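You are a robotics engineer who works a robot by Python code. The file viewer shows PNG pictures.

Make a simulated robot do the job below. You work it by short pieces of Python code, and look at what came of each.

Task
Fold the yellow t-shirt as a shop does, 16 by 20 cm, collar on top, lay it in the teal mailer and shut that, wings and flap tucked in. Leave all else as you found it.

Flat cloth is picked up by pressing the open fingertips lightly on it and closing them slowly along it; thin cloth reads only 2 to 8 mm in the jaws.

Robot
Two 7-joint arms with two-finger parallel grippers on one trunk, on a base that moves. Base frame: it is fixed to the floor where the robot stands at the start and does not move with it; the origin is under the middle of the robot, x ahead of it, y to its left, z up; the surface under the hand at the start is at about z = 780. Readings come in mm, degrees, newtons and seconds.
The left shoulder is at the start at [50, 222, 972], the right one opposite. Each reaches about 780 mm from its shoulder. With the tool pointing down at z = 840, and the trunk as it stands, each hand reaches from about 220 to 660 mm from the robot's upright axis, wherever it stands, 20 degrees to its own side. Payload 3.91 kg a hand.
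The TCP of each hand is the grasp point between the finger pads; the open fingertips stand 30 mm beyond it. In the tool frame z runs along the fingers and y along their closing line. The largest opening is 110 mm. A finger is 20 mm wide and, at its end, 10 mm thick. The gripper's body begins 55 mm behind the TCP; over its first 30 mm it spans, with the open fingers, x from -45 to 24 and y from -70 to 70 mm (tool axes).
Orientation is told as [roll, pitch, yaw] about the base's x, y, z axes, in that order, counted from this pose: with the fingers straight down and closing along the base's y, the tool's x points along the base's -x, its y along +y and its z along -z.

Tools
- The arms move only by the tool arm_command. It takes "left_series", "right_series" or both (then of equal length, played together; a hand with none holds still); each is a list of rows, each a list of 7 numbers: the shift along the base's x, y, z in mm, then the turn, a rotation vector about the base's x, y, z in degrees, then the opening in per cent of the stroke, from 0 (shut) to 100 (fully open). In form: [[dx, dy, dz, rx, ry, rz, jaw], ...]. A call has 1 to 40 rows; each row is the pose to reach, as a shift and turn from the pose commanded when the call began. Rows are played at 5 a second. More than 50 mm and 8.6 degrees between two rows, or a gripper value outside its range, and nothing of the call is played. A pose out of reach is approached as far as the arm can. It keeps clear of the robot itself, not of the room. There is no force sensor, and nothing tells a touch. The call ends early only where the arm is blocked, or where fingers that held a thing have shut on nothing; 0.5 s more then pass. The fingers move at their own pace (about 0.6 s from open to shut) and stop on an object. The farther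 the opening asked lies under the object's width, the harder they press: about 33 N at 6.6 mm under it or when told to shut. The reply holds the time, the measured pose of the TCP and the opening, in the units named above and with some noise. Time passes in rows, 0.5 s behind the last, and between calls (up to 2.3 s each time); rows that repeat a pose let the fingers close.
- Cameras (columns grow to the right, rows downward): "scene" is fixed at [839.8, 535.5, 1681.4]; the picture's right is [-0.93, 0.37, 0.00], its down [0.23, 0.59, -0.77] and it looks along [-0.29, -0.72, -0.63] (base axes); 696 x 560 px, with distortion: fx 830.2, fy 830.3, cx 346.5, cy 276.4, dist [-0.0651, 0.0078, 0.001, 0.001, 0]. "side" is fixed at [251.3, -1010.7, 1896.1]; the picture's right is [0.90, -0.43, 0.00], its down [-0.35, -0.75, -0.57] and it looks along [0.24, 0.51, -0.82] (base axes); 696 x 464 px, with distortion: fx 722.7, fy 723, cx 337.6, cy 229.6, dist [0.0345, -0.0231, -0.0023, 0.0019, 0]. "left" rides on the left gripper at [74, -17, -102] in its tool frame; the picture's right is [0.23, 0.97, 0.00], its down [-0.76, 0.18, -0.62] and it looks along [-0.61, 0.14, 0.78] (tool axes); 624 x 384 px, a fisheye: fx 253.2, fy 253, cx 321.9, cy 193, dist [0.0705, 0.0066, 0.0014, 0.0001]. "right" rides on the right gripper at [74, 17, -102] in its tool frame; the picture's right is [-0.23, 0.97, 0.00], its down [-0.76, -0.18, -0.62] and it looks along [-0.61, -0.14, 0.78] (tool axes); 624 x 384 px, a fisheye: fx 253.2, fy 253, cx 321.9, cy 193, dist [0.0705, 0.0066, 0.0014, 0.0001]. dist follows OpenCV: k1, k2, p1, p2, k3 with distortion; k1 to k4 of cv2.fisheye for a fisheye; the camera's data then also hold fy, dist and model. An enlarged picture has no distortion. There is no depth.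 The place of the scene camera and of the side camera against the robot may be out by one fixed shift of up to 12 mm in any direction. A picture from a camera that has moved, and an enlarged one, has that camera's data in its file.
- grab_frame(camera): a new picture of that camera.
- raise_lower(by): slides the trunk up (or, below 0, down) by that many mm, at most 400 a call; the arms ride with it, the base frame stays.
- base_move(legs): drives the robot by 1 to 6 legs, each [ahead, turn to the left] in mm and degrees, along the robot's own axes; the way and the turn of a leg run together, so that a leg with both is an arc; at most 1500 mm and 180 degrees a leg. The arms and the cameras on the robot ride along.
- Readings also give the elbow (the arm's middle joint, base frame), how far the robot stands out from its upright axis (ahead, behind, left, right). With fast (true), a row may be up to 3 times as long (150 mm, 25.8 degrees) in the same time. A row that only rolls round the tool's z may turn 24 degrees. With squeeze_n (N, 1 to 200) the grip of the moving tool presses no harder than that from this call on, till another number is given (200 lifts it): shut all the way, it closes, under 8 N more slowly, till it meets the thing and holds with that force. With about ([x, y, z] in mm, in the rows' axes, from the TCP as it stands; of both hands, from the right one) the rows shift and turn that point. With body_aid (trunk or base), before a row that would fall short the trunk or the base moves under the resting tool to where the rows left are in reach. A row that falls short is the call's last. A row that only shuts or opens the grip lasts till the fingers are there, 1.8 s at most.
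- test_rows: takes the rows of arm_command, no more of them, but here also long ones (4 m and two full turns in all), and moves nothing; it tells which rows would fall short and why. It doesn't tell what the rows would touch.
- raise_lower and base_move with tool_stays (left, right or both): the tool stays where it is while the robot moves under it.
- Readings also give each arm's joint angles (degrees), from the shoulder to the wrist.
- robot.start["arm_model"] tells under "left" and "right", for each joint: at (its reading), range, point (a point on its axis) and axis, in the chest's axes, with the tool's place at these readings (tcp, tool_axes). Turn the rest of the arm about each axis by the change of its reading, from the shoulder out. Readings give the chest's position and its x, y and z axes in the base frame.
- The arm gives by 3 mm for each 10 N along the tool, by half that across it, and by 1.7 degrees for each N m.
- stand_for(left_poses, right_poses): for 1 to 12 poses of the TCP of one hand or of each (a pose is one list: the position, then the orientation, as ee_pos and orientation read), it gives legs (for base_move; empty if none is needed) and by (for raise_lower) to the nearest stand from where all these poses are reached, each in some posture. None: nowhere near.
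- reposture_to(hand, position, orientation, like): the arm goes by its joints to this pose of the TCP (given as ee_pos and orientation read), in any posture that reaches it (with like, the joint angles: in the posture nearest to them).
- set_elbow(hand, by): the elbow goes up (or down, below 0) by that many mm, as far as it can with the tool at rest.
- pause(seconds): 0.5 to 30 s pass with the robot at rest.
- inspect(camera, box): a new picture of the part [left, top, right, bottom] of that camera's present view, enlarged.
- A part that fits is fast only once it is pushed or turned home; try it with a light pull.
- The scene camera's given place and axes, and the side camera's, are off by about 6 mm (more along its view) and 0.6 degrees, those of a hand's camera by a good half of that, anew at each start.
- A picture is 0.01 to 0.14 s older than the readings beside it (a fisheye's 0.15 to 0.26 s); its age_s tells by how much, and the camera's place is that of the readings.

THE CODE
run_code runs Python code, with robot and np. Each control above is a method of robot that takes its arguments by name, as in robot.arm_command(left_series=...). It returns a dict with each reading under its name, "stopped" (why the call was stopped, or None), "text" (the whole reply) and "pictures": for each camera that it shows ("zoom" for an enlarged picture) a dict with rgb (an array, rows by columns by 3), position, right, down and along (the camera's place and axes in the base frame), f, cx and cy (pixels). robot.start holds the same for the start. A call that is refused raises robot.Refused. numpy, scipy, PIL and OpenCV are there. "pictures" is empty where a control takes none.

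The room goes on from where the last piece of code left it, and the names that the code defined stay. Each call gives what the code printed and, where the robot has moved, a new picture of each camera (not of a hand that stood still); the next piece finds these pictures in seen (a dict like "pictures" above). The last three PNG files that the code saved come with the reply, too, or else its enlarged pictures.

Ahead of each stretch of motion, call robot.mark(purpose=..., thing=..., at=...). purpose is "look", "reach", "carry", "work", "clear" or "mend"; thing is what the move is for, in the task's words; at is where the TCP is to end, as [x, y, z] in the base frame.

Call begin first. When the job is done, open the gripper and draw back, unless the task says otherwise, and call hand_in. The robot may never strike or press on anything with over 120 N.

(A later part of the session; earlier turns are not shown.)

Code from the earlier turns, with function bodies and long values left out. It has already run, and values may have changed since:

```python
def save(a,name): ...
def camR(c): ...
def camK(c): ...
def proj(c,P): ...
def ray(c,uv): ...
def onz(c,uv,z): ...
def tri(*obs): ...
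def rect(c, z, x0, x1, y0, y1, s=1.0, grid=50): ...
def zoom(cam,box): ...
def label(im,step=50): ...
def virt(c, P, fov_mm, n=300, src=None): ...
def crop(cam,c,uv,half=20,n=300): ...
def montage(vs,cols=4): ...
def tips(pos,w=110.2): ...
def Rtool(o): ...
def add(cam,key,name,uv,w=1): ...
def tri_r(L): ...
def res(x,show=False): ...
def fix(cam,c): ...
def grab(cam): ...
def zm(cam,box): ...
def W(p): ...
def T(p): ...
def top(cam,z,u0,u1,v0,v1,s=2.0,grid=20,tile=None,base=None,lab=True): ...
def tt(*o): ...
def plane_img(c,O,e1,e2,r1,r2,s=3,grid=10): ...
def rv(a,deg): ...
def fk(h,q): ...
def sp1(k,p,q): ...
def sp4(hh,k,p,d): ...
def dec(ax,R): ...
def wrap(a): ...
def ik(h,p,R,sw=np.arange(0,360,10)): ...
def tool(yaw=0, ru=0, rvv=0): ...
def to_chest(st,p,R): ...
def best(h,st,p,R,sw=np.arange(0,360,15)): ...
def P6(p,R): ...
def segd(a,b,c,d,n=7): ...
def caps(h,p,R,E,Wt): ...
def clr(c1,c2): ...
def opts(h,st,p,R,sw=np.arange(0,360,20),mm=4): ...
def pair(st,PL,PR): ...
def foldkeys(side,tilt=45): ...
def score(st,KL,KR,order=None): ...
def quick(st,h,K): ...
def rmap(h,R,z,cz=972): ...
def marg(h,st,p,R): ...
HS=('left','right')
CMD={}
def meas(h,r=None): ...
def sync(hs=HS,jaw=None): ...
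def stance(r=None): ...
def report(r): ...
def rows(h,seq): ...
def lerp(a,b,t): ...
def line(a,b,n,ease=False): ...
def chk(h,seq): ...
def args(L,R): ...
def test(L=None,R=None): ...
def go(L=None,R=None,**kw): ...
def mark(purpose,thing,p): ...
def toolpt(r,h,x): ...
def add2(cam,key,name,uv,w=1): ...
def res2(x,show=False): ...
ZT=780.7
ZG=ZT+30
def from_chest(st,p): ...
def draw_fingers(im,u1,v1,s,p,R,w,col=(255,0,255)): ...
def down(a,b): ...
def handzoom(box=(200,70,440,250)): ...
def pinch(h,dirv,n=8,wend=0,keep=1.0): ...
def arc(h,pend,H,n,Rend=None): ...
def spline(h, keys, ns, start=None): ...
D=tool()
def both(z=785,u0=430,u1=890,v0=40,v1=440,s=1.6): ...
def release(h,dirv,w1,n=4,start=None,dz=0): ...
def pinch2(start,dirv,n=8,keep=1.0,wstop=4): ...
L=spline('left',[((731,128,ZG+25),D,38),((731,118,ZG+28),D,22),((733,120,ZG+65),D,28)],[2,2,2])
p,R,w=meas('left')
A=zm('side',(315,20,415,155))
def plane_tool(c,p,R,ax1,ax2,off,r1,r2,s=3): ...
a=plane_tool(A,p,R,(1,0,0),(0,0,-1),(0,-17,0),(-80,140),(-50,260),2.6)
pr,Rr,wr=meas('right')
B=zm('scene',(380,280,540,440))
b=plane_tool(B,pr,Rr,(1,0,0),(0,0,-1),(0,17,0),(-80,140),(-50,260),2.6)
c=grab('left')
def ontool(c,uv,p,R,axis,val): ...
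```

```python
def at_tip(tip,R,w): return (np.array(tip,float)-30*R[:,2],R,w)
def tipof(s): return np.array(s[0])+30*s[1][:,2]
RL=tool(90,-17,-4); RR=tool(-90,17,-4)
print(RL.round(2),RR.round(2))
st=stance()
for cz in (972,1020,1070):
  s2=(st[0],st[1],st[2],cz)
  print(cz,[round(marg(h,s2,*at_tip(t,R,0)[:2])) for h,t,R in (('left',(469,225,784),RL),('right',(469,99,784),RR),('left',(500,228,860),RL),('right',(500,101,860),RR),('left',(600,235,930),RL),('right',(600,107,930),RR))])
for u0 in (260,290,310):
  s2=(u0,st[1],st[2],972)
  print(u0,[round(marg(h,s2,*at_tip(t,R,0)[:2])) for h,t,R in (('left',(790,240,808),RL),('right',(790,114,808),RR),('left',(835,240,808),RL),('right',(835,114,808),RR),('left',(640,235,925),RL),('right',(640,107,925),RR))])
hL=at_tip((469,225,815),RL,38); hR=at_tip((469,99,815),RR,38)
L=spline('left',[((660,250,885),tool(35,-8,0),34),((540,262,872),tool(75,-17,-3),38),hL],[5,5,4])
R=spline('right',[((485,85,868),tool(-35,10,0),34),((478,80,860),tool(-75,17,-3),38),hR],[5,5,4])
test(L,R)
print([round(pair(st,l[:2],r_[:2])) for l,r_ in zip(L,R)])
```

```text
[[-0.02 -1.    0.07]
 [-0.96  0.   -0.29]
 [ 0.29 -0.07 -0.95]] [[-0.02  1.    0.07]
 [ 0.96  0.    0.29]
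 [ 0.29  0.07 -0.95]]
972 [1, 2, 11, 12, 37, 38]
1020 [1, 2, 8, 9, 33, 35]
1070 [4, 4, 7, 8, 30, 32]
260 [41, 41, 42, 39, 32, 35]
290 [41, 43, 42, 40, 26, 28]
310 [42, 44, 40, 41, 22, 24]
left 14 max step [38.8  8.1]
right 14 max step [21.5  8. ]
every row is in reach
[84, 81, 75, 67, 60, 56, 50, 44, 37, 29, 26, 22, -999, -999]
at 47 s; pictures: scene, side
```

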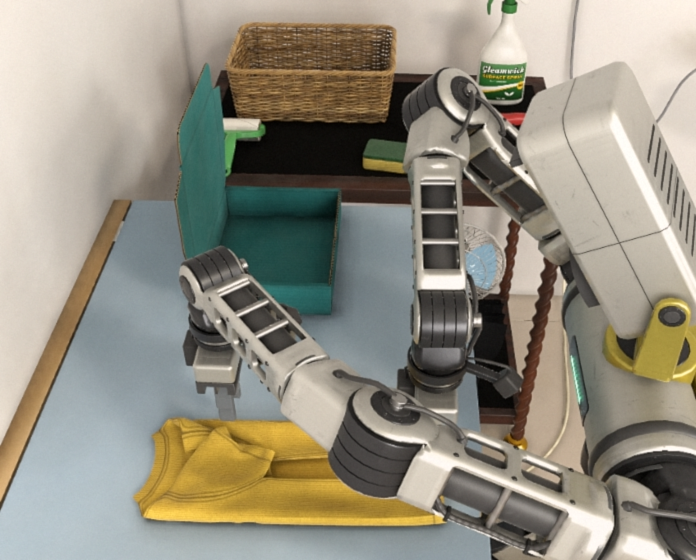

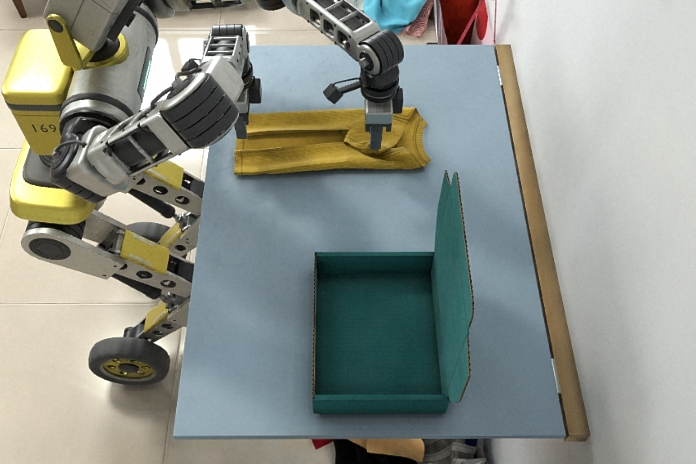

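```python
print([round(marg(h,st,*at_tip(t,R_,0)[:2])) for h,t,R_ in (('left',(790,240,808),RL),('right',(790,114,808),RR),('left',(820,240,808),RL),('right',(820,114,808),RR),('left',(835,240,808),RL),('right',(835,114,808),RR),('left',(740,240,890),RL),('right',(740,114,890),RR))])
exL=[at_tip(t,RL,0) for t in ((469,225,783),(486,225,783),(530,228,870),(640,233,915),(740,238,880),(790,240,808),(815,240,808),(830,240,808))]
exR=[at_tip(t,RR,0) for t in ((469,99,783),(486,99,783),(530,102,870),(640,107,915),(740,112,880),(790,114,808),(815,114,808),(830,114,808))]
test(L+exL,R+exR)
def cam_gap(a,b):
    def pts(s,sg):
        return np.array([s[0]+s[1]@np.array([x,sg*17+y,z]) for x,z in ((98,-117),(80,-90),(83,-138),(62,-110)) for y in (-16,16)])
    A_,B_=pts(a,-1),pts(b,1); return round(A_[:,1].min()-B_[:,1].max(),1)
print([cam_gap(a,b) for a,b in zip(L,R)])
```

```text
[40, 36, 36, 28, 29, 12, 35, 39]
left 22 max step [119.    8.1]
right 22 max step [119.   8.]
every row is in reach
[np.float64(-62.0), np.float64(-23.4), np.float64(8.4), np.float64(29.8), np.float64(37.2), np.float64(35.8), np.float64(36.8), np.float64(40.1), np.float64(45.6), np.float64(53.0), np.float64(51.3), np.float64(45.0), np.float64(35.6), np.float64(24.5)]
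at 47 s; pictures: scene, side
```

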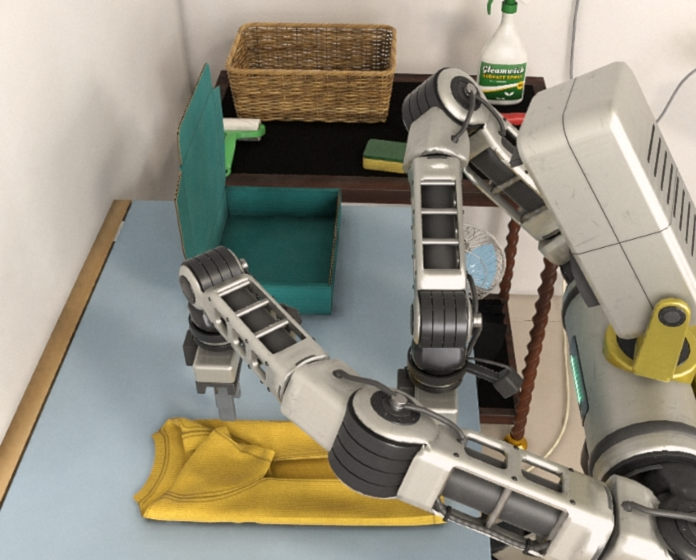

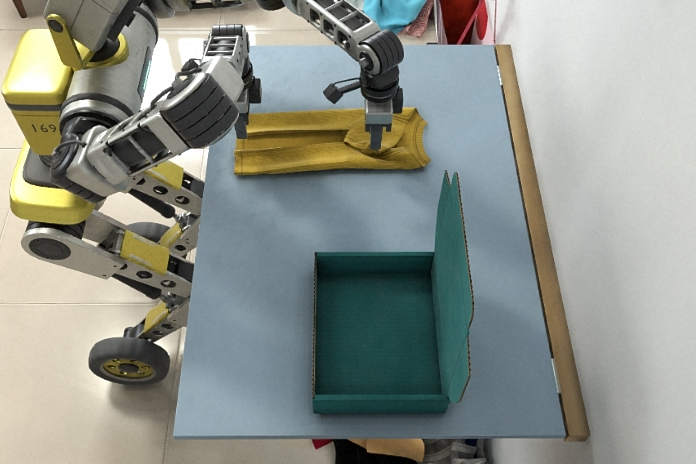

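```python
mark('reach','yellow t-shirt',at_tip((469,225,783),RL,0)[0])
r=go(L,R)
def draw2(im,u1,v1,s,h):
    return draw_fingers(im,u1,v1,s,*meas(h))
a=draw2(draw2(top('left',786,420,540,60,270,3,grid=10,tile=200),540,270,3,'left'),540,270,3,'right')
b=draw2(draw2(top('right',786,420,540,60,270,3,grid=10,tile=200),540,270,3,'left'),540,270,3,'right')
save(np.hstack([a,b]),'a.png')
```

```text
t 50.4 stopped None stance (np.float64(199.6), np.float64(168.4), np.float64(-1.1), np.float64(971.9))
  left [466.8 233.9 843.6] z [ 0.07 -0.29 -0.96] y [-1.   -0.   -0.07] w 37.4  cmd-err [-0.2  0.1 -0. ] [ 0.3 -0.   0.1] q [130, 40, -114, 142, -74, 53, 5]
  right [466.4  90.6 844. ] z [ 0.06  0.29 -0.96] y [1.   0.   0.06] w 38.9  cmd-err [-0.6  0.4  0.4] [-0.3  0.4  0.1] q [142, 34, -127, 141, -64, 42, -6]
  >> ["left joints allow a turn about the tool's z of: [180.0, -210.0]", "right joints allow a turn about the tool's z of: [210.0, -170.0]"]
at 50 s; pictures: scene, right, left, side, a.png
```

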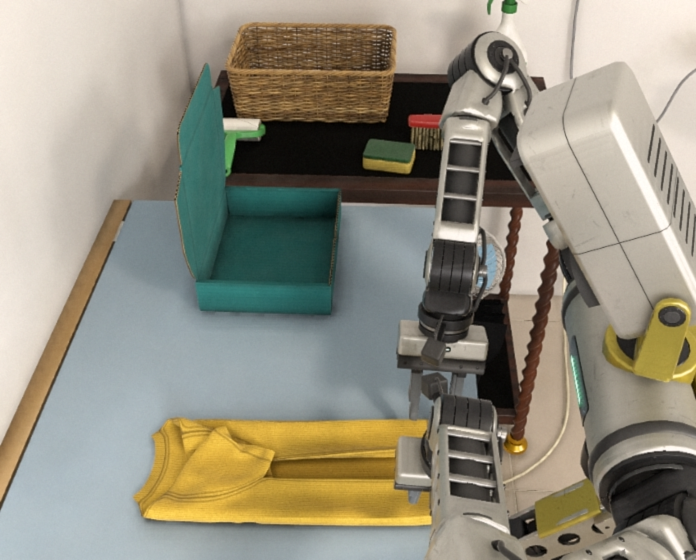

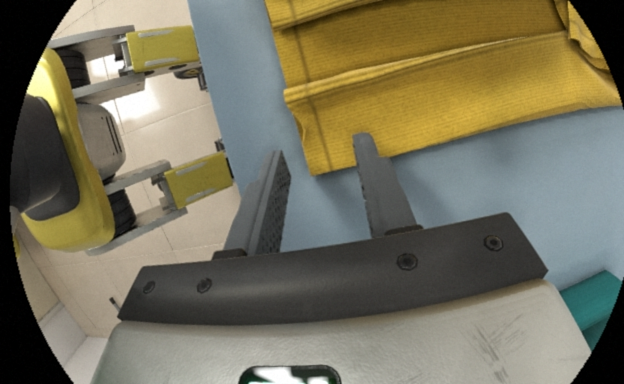

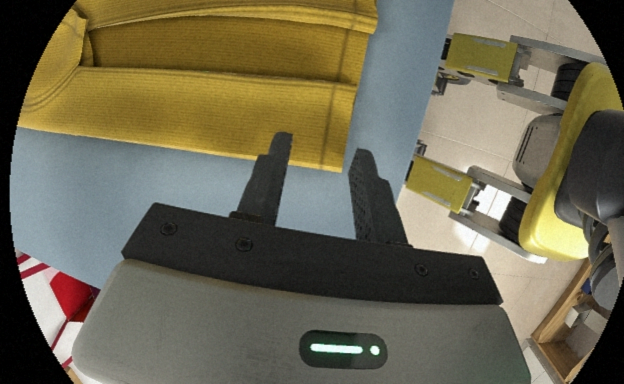

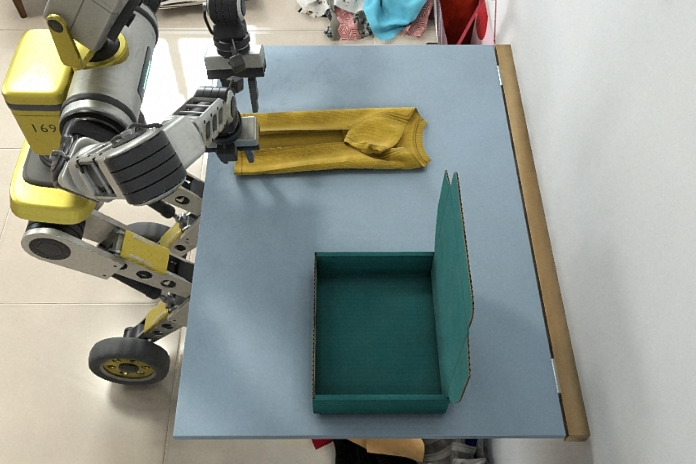

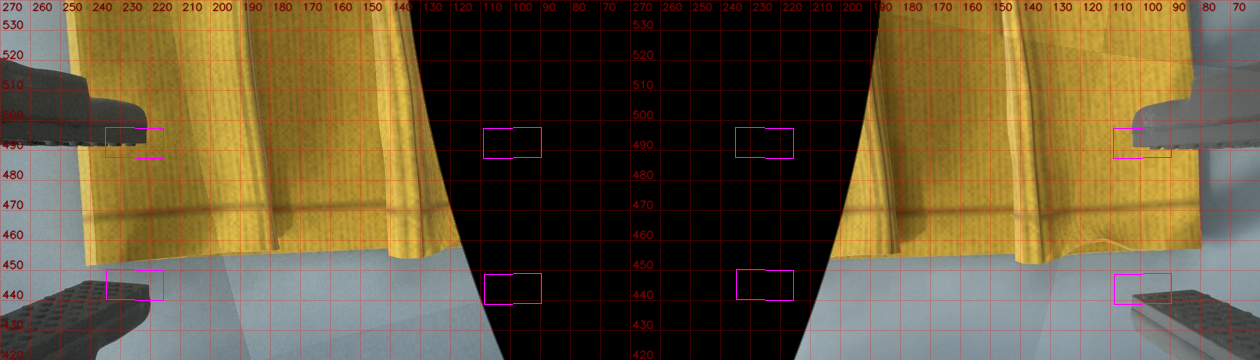

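```python
pL=at_tip((468,224.5,783.7),RL,38); pR=at_tip((472,99.5,783.7),RR,38)
L=down(CMD['left'],pL); R=down(CMD['right'],pR)
L+=[L[-1]]+pinch2(pL,(1,0,0),keep=1.05,wstop=6); R+=[R[-1]]+pinch2(pR,(1,0,0),keep=1.05,wstop=6)
tr=robot.test_rows(**args(L,R))['text']; print(tr)
assert tr.startswith('every')
r=go(L,R)
save(handzoom((230,60,410,240)),'a.png'); save(both(787,v1=360,s=1.9),'b.png')
```

```text
every row is in reach
t 53.6 stopped None stance (np.float64(198.9), np.float64(168.5), np.float64(-1.1), np.float64(971.5))
  left [481.8 232.6 814.6] z [ 0.07 -0.3  -0.95] y [-1.    0.   -0.07] w 4.3  cmd-err [-1.  -0.6  2.3] [-0.2 -0.3 -0.2] q [126, 38, -119, 140, -81, 49, 5]
  right [486.   91.7 814. ] z [ 0.07  0.29 -0.95] y [ 1.   -0.    0.07] w 4.7  cmd-err [-0.8  0.9  1.7] [-0.2 -0.2 -0.3] q [136, 32, -130, 138, -74, 39, -3]
  >> ["left joints allow a turn about the tool's z of: [180.0, -190.0]", "right joints allow a turn about the tool's z of: [200.0, -170.0]"]
at 54 s; pictures: scene, right, left, side, a.png, b.png
```

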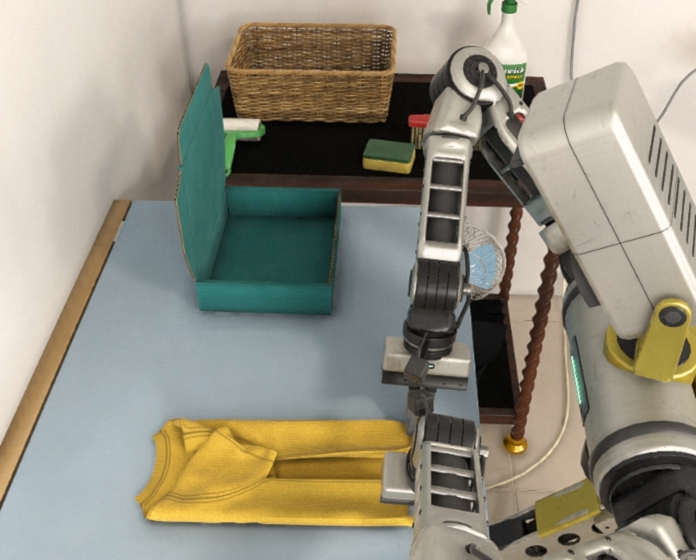

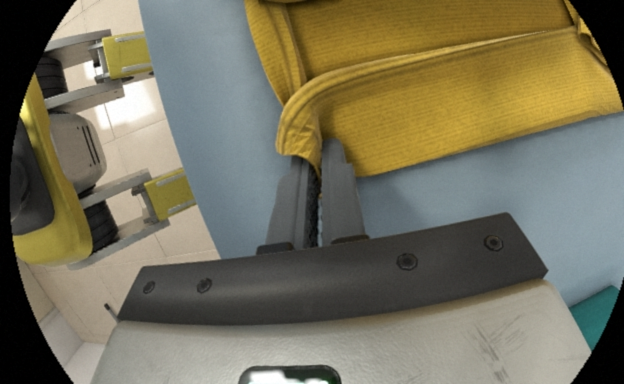

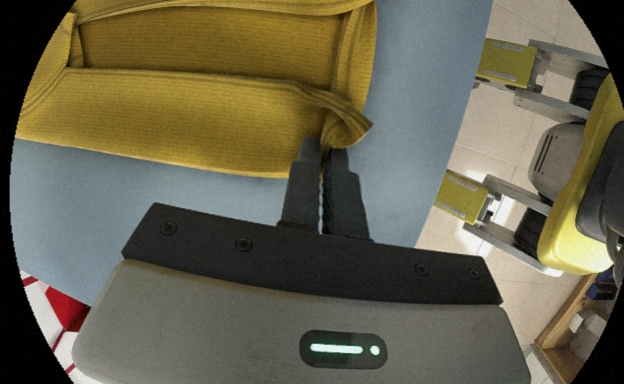

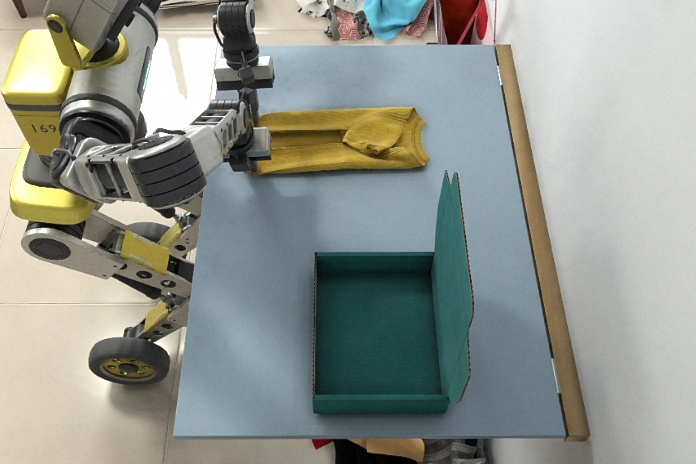

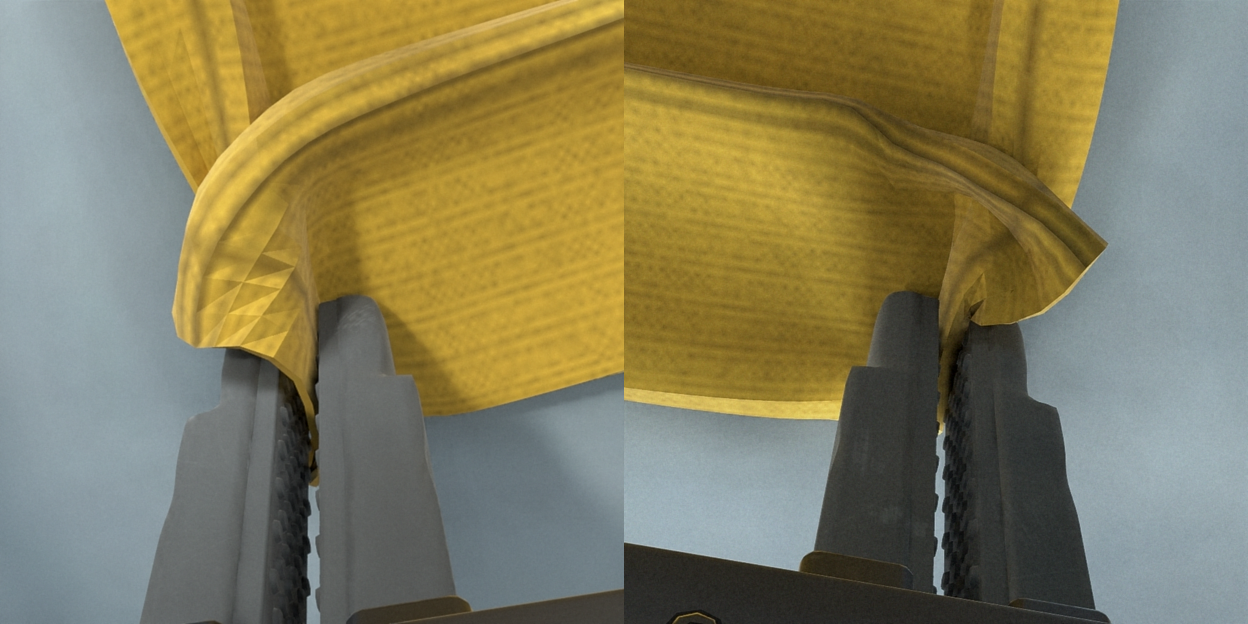

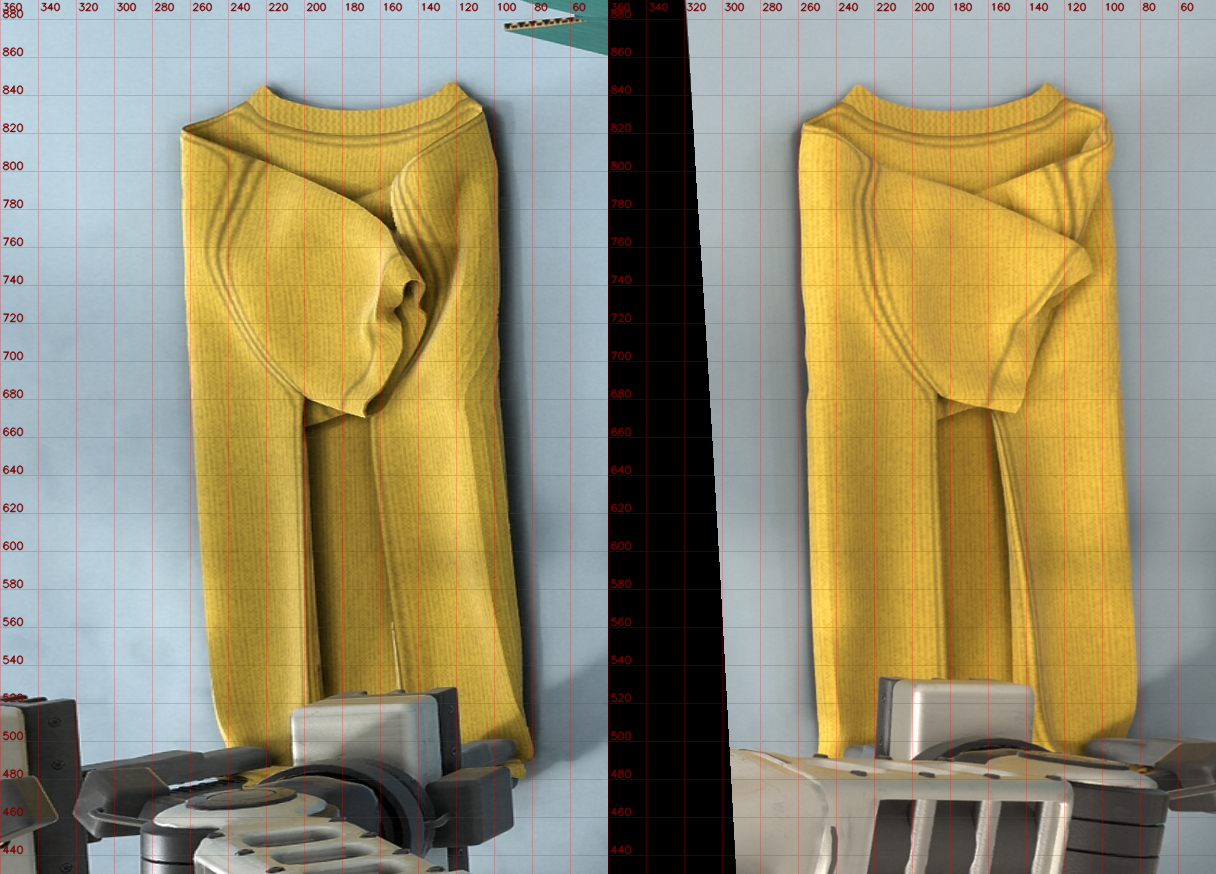

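```python
def arc2(h,tipend,H,n):
    p,R,w=CMD[h]; p=np.array(p)+[0,0,2]; pend=at_tip(tipend,R,w)[0]; out=[]
    for k in range(1,n+1):
        t=k/n; t=0.6*t+0.4*(1-np.cos(np.pi*t))/2; a=np.pi*t; f=(1-np.cos(a))/2
        out.append((p+(pend-p)*f+np.array([0,0,H*np.sin(a)]),R,w))
    return out
L=arc2('left',(776,237,ZT+28),108,20); R=arc2('right',(781,112,ZT+33),108,20)
tr=robot.test_rows(**args(L,R))['text']; print(tr)
assert tr.startswith('every')
mark('work','yellow t-shirt',L[-1][0])
r=go(L,R)
save(both(795,u0=600,u1=890,v0=40,v1=320,s=2.2),'a.png')
save(handzoom((120,0,500,260)),'c.png')
```

```text
every row is in reach
t 58.5 stopped None stance (np.float64(199.6), np.float64(168.5), np.float64(-1.1), np.float64(971.4))
  left [774.3 245.7 837.2] z [ 0.07 -0.29 -0.95] y [-1.    0.   -0.07] w 4.3  cmd-err [ 0.3 -0.1 -0.1] [-0.1 -0.2 -0.1] q [106, 21, -110, 64, -60, 70, -53]
  right [778.3 103.7 842.3] z [ 0.07  0.29 -0.96] y [ 1.   -0.    0.07] w 4.7  cmd-err [-0.7  0.5 -0. ] [-0.4 -0.  -0.2] q [108, 13, -117, 58, -51, 69, -56]
  >> ["left joints allow a turn about the tool's z of: [120.0, -240.0]", "right joints allow a turn about the tool's z of: [240.0, -120.0]"]
at 59 s; pictures: scene, right, left, side, a.png, c.png
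```

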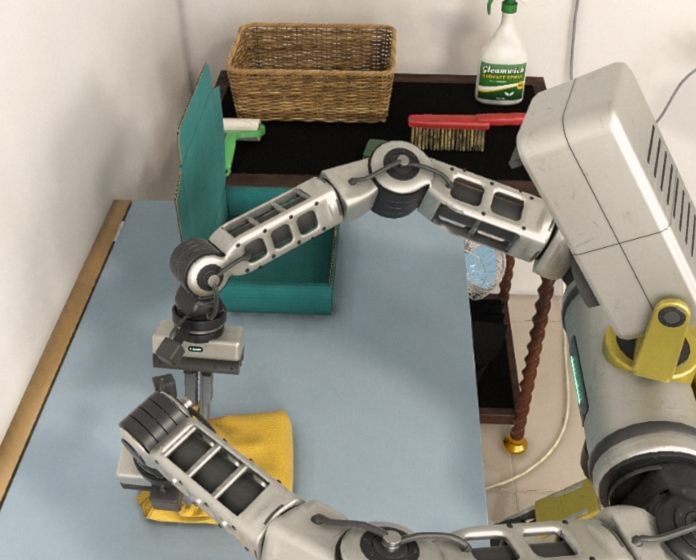

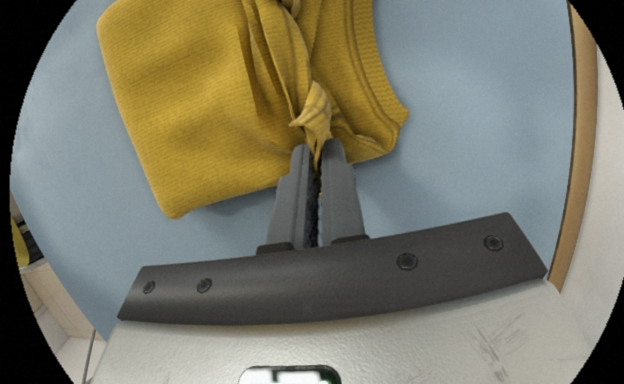

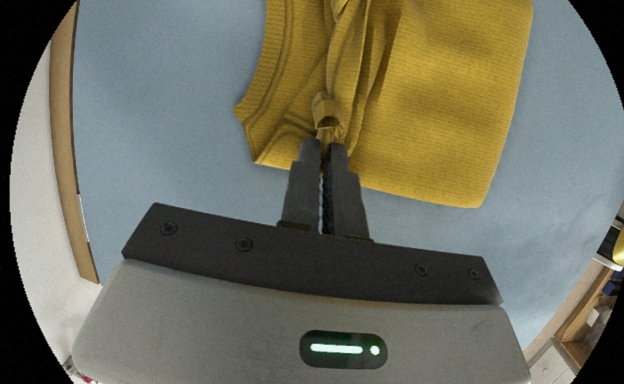

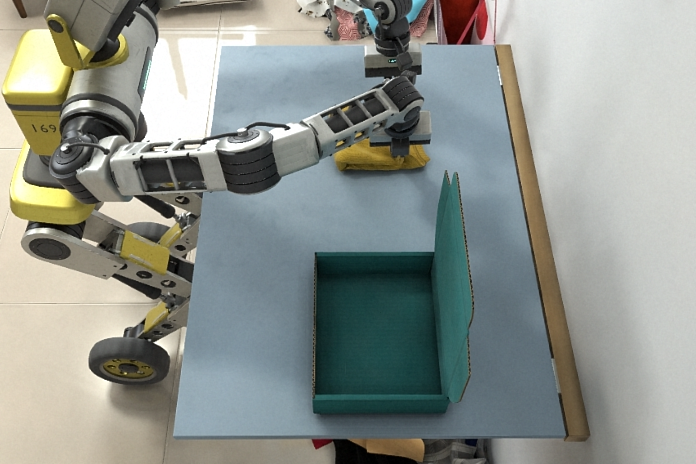

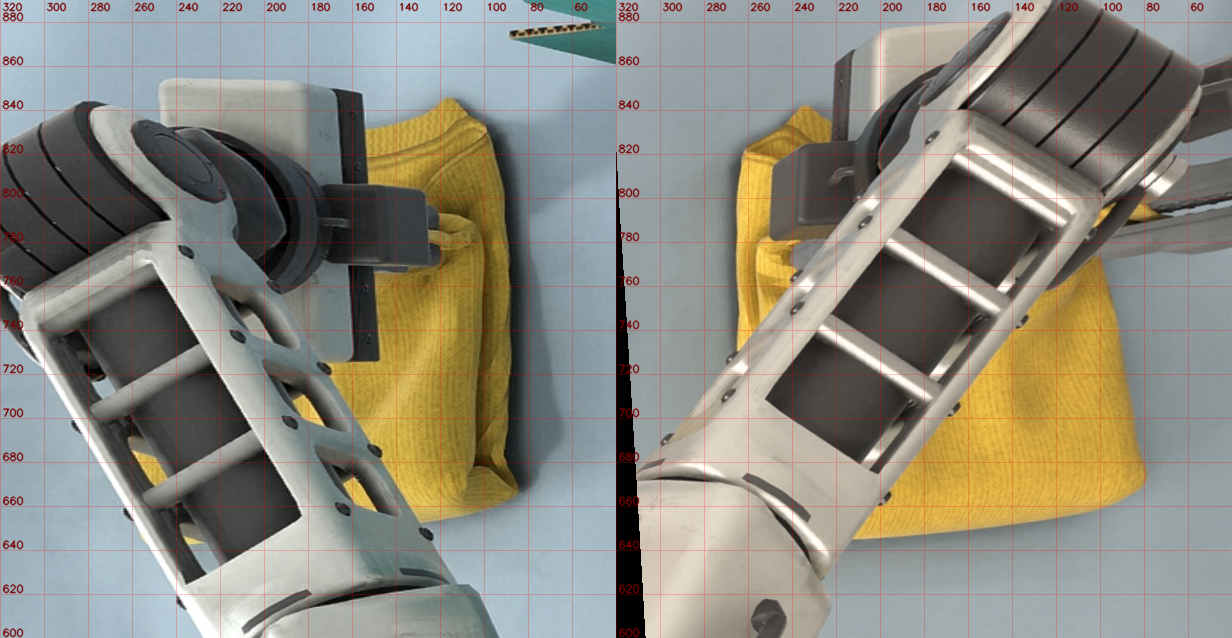

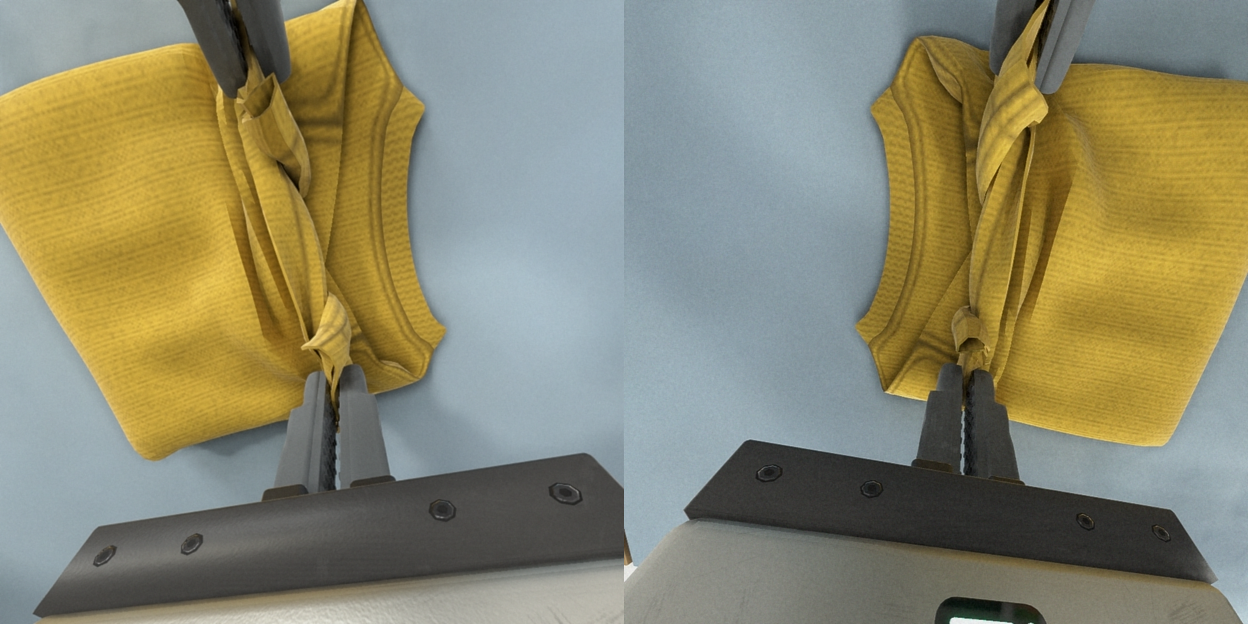

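```python
save(np.hstack([top(h,797,600,890,40,320,2.2,tile=200) for h in HS]),'a.png')
save(np.hstack([zm('side',(325,130,440,180))['rgb']]),'b.png')
```

```text
at 59 s; pictures: a.png, b.png
```

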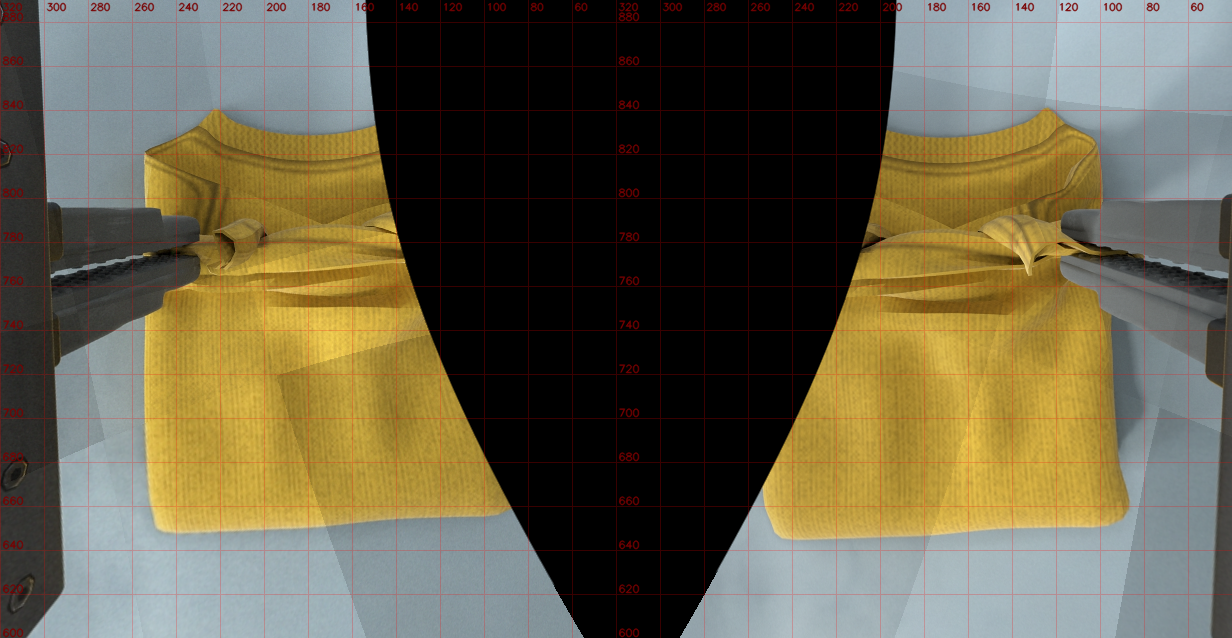

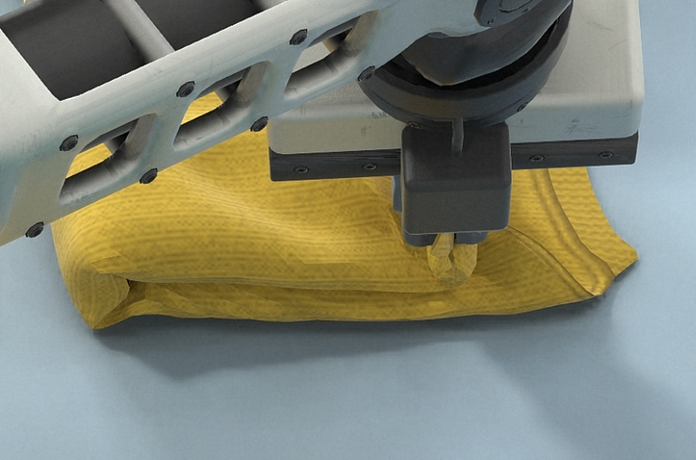

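```python
L=release('left',(1,0,0),58,6,dz=3); R=release('right',(1,0,0),58,6,dz=3)
mark('clear','yellow t-shirt',L[-1][0])
r=go(L,R)
save(np.hstack([top(h,803,600,890,40,320,2.2,tile=200) for h in HS]),'a.png')
save(handzoom((120,0,500,260)),'c.png')
```

```text
t 60.1 stopped None stance (np.float64(199.6), np.float64(168.4), np.float64(-1.1), np.float64(971.3))
  left [800.8 245.  840.3] z [ 0.07 -0.29 -0.95] y [-1.    0.   -0.07] w 58.3  cmd-err [-0.2 -0.8 -0. ] [-0.1 -0.1 -0.1] q [103, 16, -108, 52, -59, 74, -58]
  right [805.3 103.2 845. ] z [ 0.07  0.29 -0.96] y [1.   0.   0.07] w 57.6  cmd-err [-0.7 -0.  -0.3] [-0.4  0.1  0.1] q [105, 7, -115, 43, -50, 74, -63]
  >> ["left joints allow a turn about the tool's z of: [110.0, -240.0]", "right joints allow a turn about the tool's z of: [240.0, -110.0]"]
at 60 s; pictures: scene, right, left, side, a.png, c.png
```

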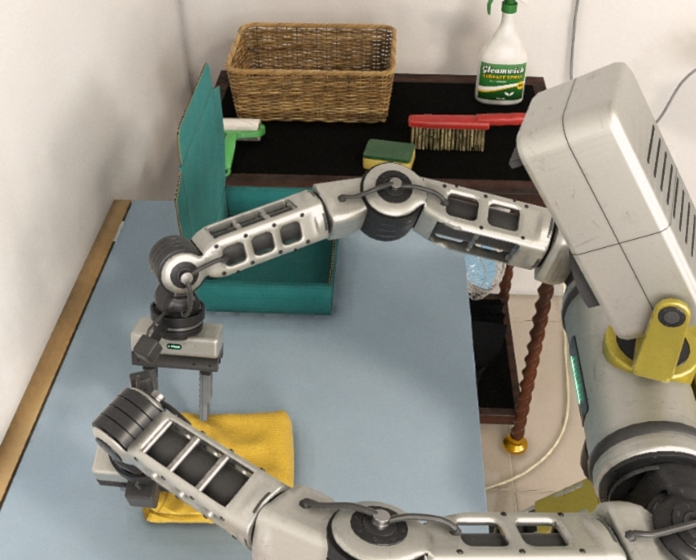

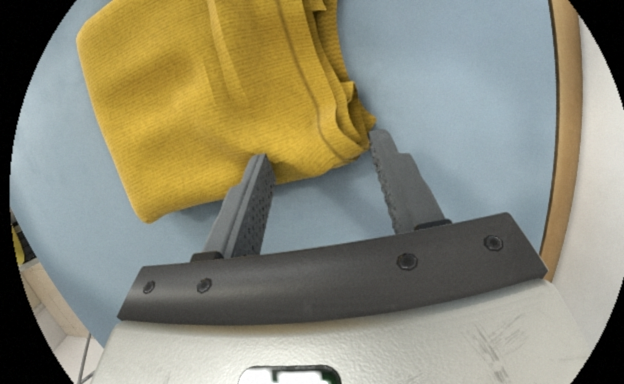

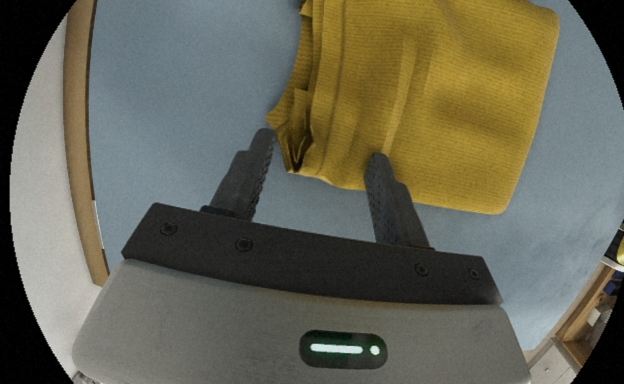

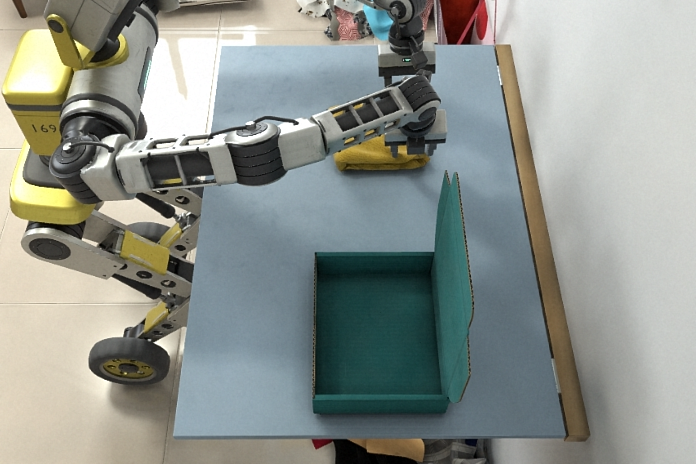

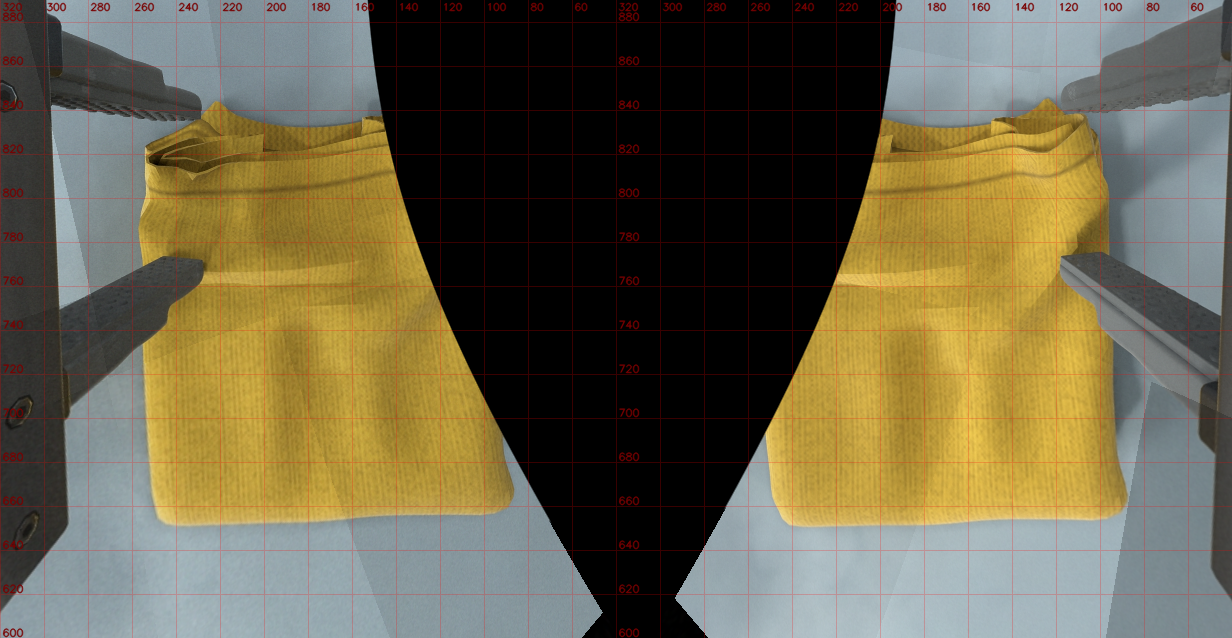

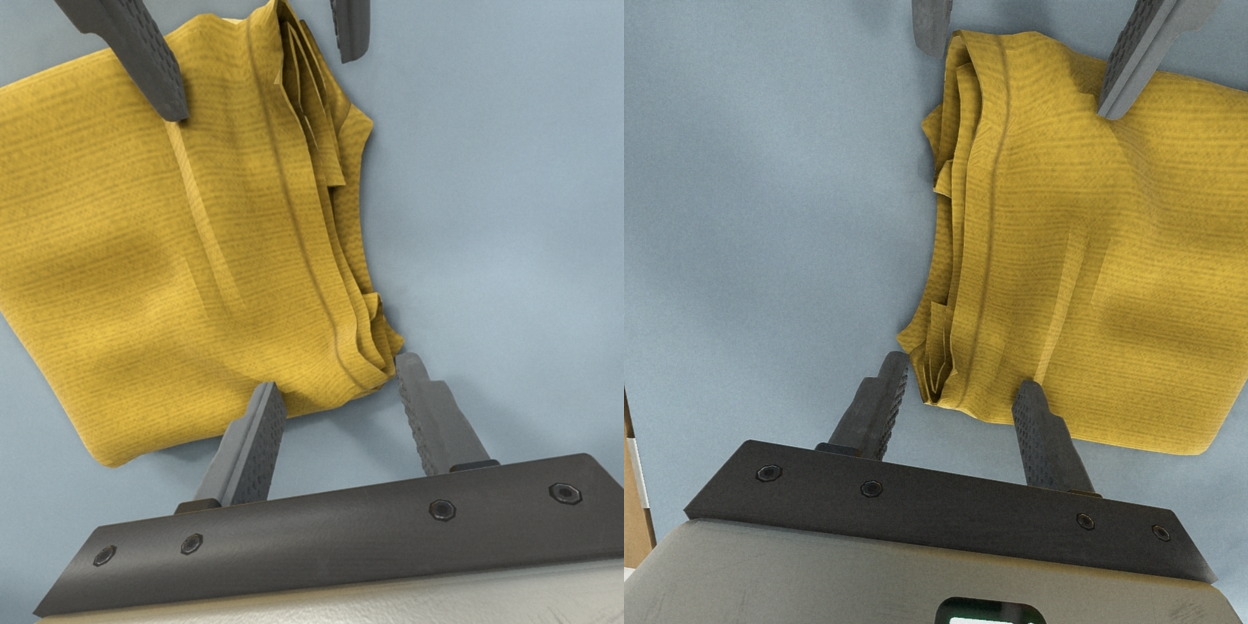

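```python
A=zm('side',(0,60,230,400)); B=zm('scene',(440,150,696,560)); Cc=grab('right'); Dd=grab('left')
save(label(A['rgb']),'a.png'); save(label(B['rgb']),'b.png')
st=stance()
def body_plane(c,y):
    Q=rv([0,0,1],st[2]); return plane_img(c,np.array([st[0],st[1],0])+Q@[0,y,0],Q@[1,0,0],(0,0,1),(-350,350),(0,1100),s=0.8,grid=50)
c=grab('side')
save(np.hstack([body_plane(c,-200),body_plane(c,-100)]),'c.png')
```

```text
at 60 s; pictures: a.png, b.png, c.png
```

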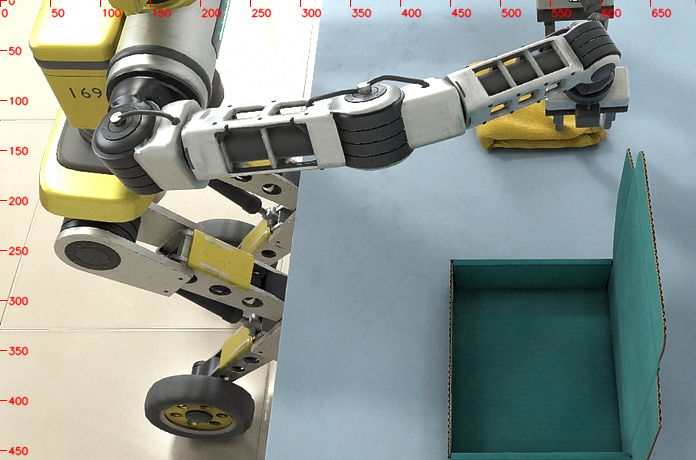

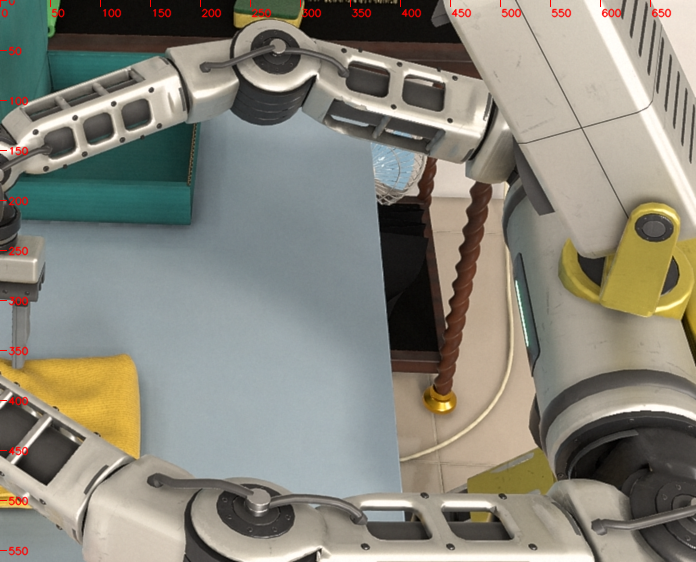

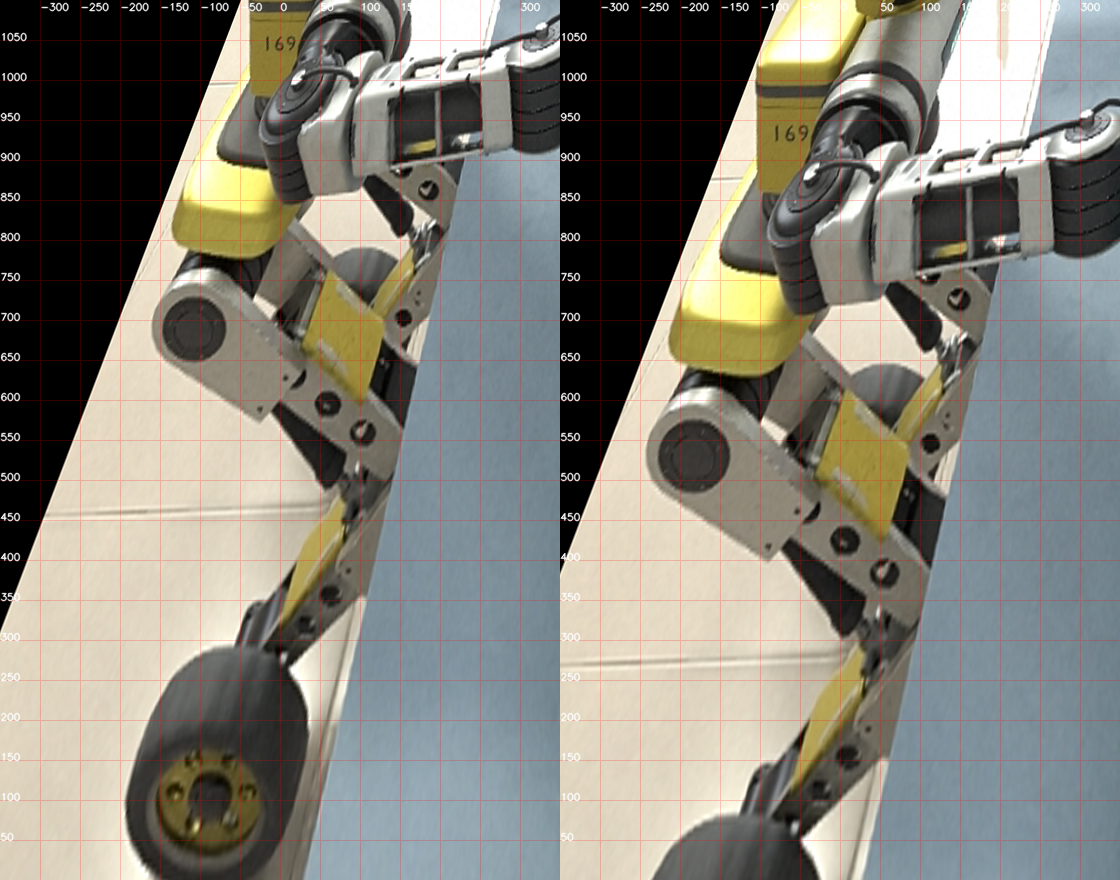

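```python
def boxpts(x0,x1,y0,y1,z0,z1,d=9):
    g=lambda a,b:np.linspace(a,b,max(2,int((b-a)/d)+1))
    X,Y,Z=np.meshgrid(g(x0,x1),g(y0,y1),g(z0,z1),indexing='ij'); P=np.stack([X,Y,Z],-1).reshape(-1,3)
    m=(P[:,0]==x0)|(P[:,0]==x1)|(P[:,1]==y0)|(P[:,1]==y1)|(P[:,2]==z0)|(P[:,2]==z1); return P[m]
def sph(c,r,n=120):
    i=np.arange(n)+.5; ph=np.arccos(1-2*i/n); th=np.pi*(1+5**.5)*i
    return np.array(c)+r*np.c_[np.cos(th)*np.sin(ph),np.sin(th)*np.sin(ph),np.cos(ph)]
def handpts(h,w,fingers=True,wrist=True):
    sg=-1 if h=='left' else 1; P=[boxpts(-24,24,-57,57,-105,-55),boxpts(-45,-24,-22,22,-130,-65)]
    a=np.linspace(0,2*np.pi,24); P+=[np.c_[36*np.cos(a),36*np.sin(a),np.full(24,z)] for z in range(-165,-104,10)]
    if wrist: P.append(sph((0,0,-190),50,200))
    P.append(sph((80,sg*18.5,-113),24)); P+=[sph((x,sg*x*0.23,z),9,14) for x,z in ((40,-135),(50,-130),(60,-124),(45,-150),(60,-146),(75,-138))]
    if fingers:
        for s in (-1,1):
            y=sorted([s*w/2,s*(w/2+10)]); P.append(boxpts(-10,10,y[0],y[1],10,30,4))
            y=sorted([s*w/2,s*(w/2+15)]); P.append(boxpts(-11,11,y[0],y[1],-55,10,5))
    return np.vstack(P)
from scipy.spatial import cKDTree
def wp(h,s,**k): return np.array(s[0])+handpts(h,s[2],**k)@s[1].T
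def gap(a,b): return float(cKDTree(wp('left',a)).query(wp('right',b))[0].min())
print('now',gap(meas('left'),meas('right')))
out=[]
for sp in (106,):
  for dl in (-30,-20,0,20,30):
    for dr in (-30,-20,0,20,30):
      for tl in (0,):
        for tr_ in (15,20,25):
          a=at_tip((690,175+sp/2,790),tool(90+dl,-tl,-5),6); b=at_tip((690,175-sp/2,790),tool(-90+dr,tr_,-5),6)
          out.append((tr_,round(gap(a,b)),dl,dr,round(wp('left',a)[:,1].max()-(175+sp/2))))
for t in (15,20,25): print(sorted([o for o in out if o[0]==t],reverse=True)[:8])
```

```text
now 7.634047947696292
[(15, 9, 30, 30, 50), (15, 6, 30, 20, 50), (15, 6, 20, 20, 50), (15, 5, -30, -20, 50), (15, 4, 20, 30, 50), (15, 4, -20, -20, 50), (15, 3, -30, 0, 50), (15, 2, 30, -20, 50)]
[(20, 20, 30, 20, 50), (20, 19, 30, 30, 50), (20, 15, -30, -20, 50), (20, 12, 20, 30, 50), (20, 12, 20, 20, 50), (20, 10, -20, -20, 50), (20, 10, -20, -30, 50), (20, 5, -30, -30, 50)]
[(25, 32, 30, 30, 50), (25, 30, 30, 20, 50), (25, 24, -30, -20, 50), (25, 22, 20, 30, 50), (25, 19, -20, -30, 50), (25, 16, 20, 20, 50), (25, 15, -30, -30, 50), (25, 14, -20, -20, 50)]
at 60 s; pictures: none, as the robot has not moved
```

```python
out=[]
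for dl,dr in ((10,10),(15,10),(15,15),(20,10),(20,15),(25,15),(20,20)):
  for pl,pr_ in ((-3,-10),(-4,-9)):
    for tr_ in (20,23,26):
          a=at_tip((690,175+54,790),tool(90+dl,0,pl),6); b=at_tip((690,175-54,790),tool(-90+dr,tr_,pr_),6)
          out.append((tr_,round(gap(a,b)),dl,dr,pl,pr_))
for t in (20,23,26): print([o for o in out if o[0]==t])
```

```text
[(20, 5, 10, 10, -3, -10), (20, 4, 10, 10, -4, -9), (20, 10, 15, 10, -3, -10), (20, 6, 15, 10, -4, -9), (20, 17, 15, 15, -3, -10), (20, 11, 15, 15, -4, -9), (20, 17, 20, 10, -3, -10), (20, 11, 20, 10, -4, -9), (20, 23, 20, 15, -3, -10), (20, 18, 20, 15, -4, -9), (20, 23, 25, 15, -3, -10), (20, 22, 25, 15, -4, -9), (20, 21, 20, 20, -3, -10), (20, 20, 20, 20, -4, -9)]
[(23, 6, 10, 10, -3, -10), (23, 3, 10, 10, -4, -9), (23, 12, 15, 10, -3, -10), (23, 7, 15, 10, -4, -9), (23, 19, 15, 15, -3, -10), (23, 14, 15, 15, -4, -9), (23, 19, 20, 10, -3, -10), (23, 14, 20, 10, -4, -9), (23, 25, 20, 15, -3, -10), (23, 20, 20, 15, -4, -9), (23, 30, 25, 15, -3, -10), (23, 27, 25, 15, -4, -9), (23, 26, 20, 20, -3, -10), (23, 26, 20, 20, -4, -9)]
[(26, 9, 10, 10, -3, -10), (26, 4, 10, 10, -4, -9), (26, 16, 15, 10, -3, -10), (26, 12, 15, 10, -4, -9), (26, 22, 15, 15, -3, -10), (26, 17, 15, 15, -4, -9), (26, 23, 20, 10, -3, -10), (26, 18, 20, 10, -4, -9), (26, 28, 20, 15, -3, -10), (26, 24, 20, 15, -4, -9), (26, 35, 25, 15, -3, -10), (26, 30, 25, 15, -4, -9), (26, 32, 20, 20, -3, -10), (26, 30, 20, 20, -4, -9)]
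at 60 s; pictures: none, as the robot has not moved
```

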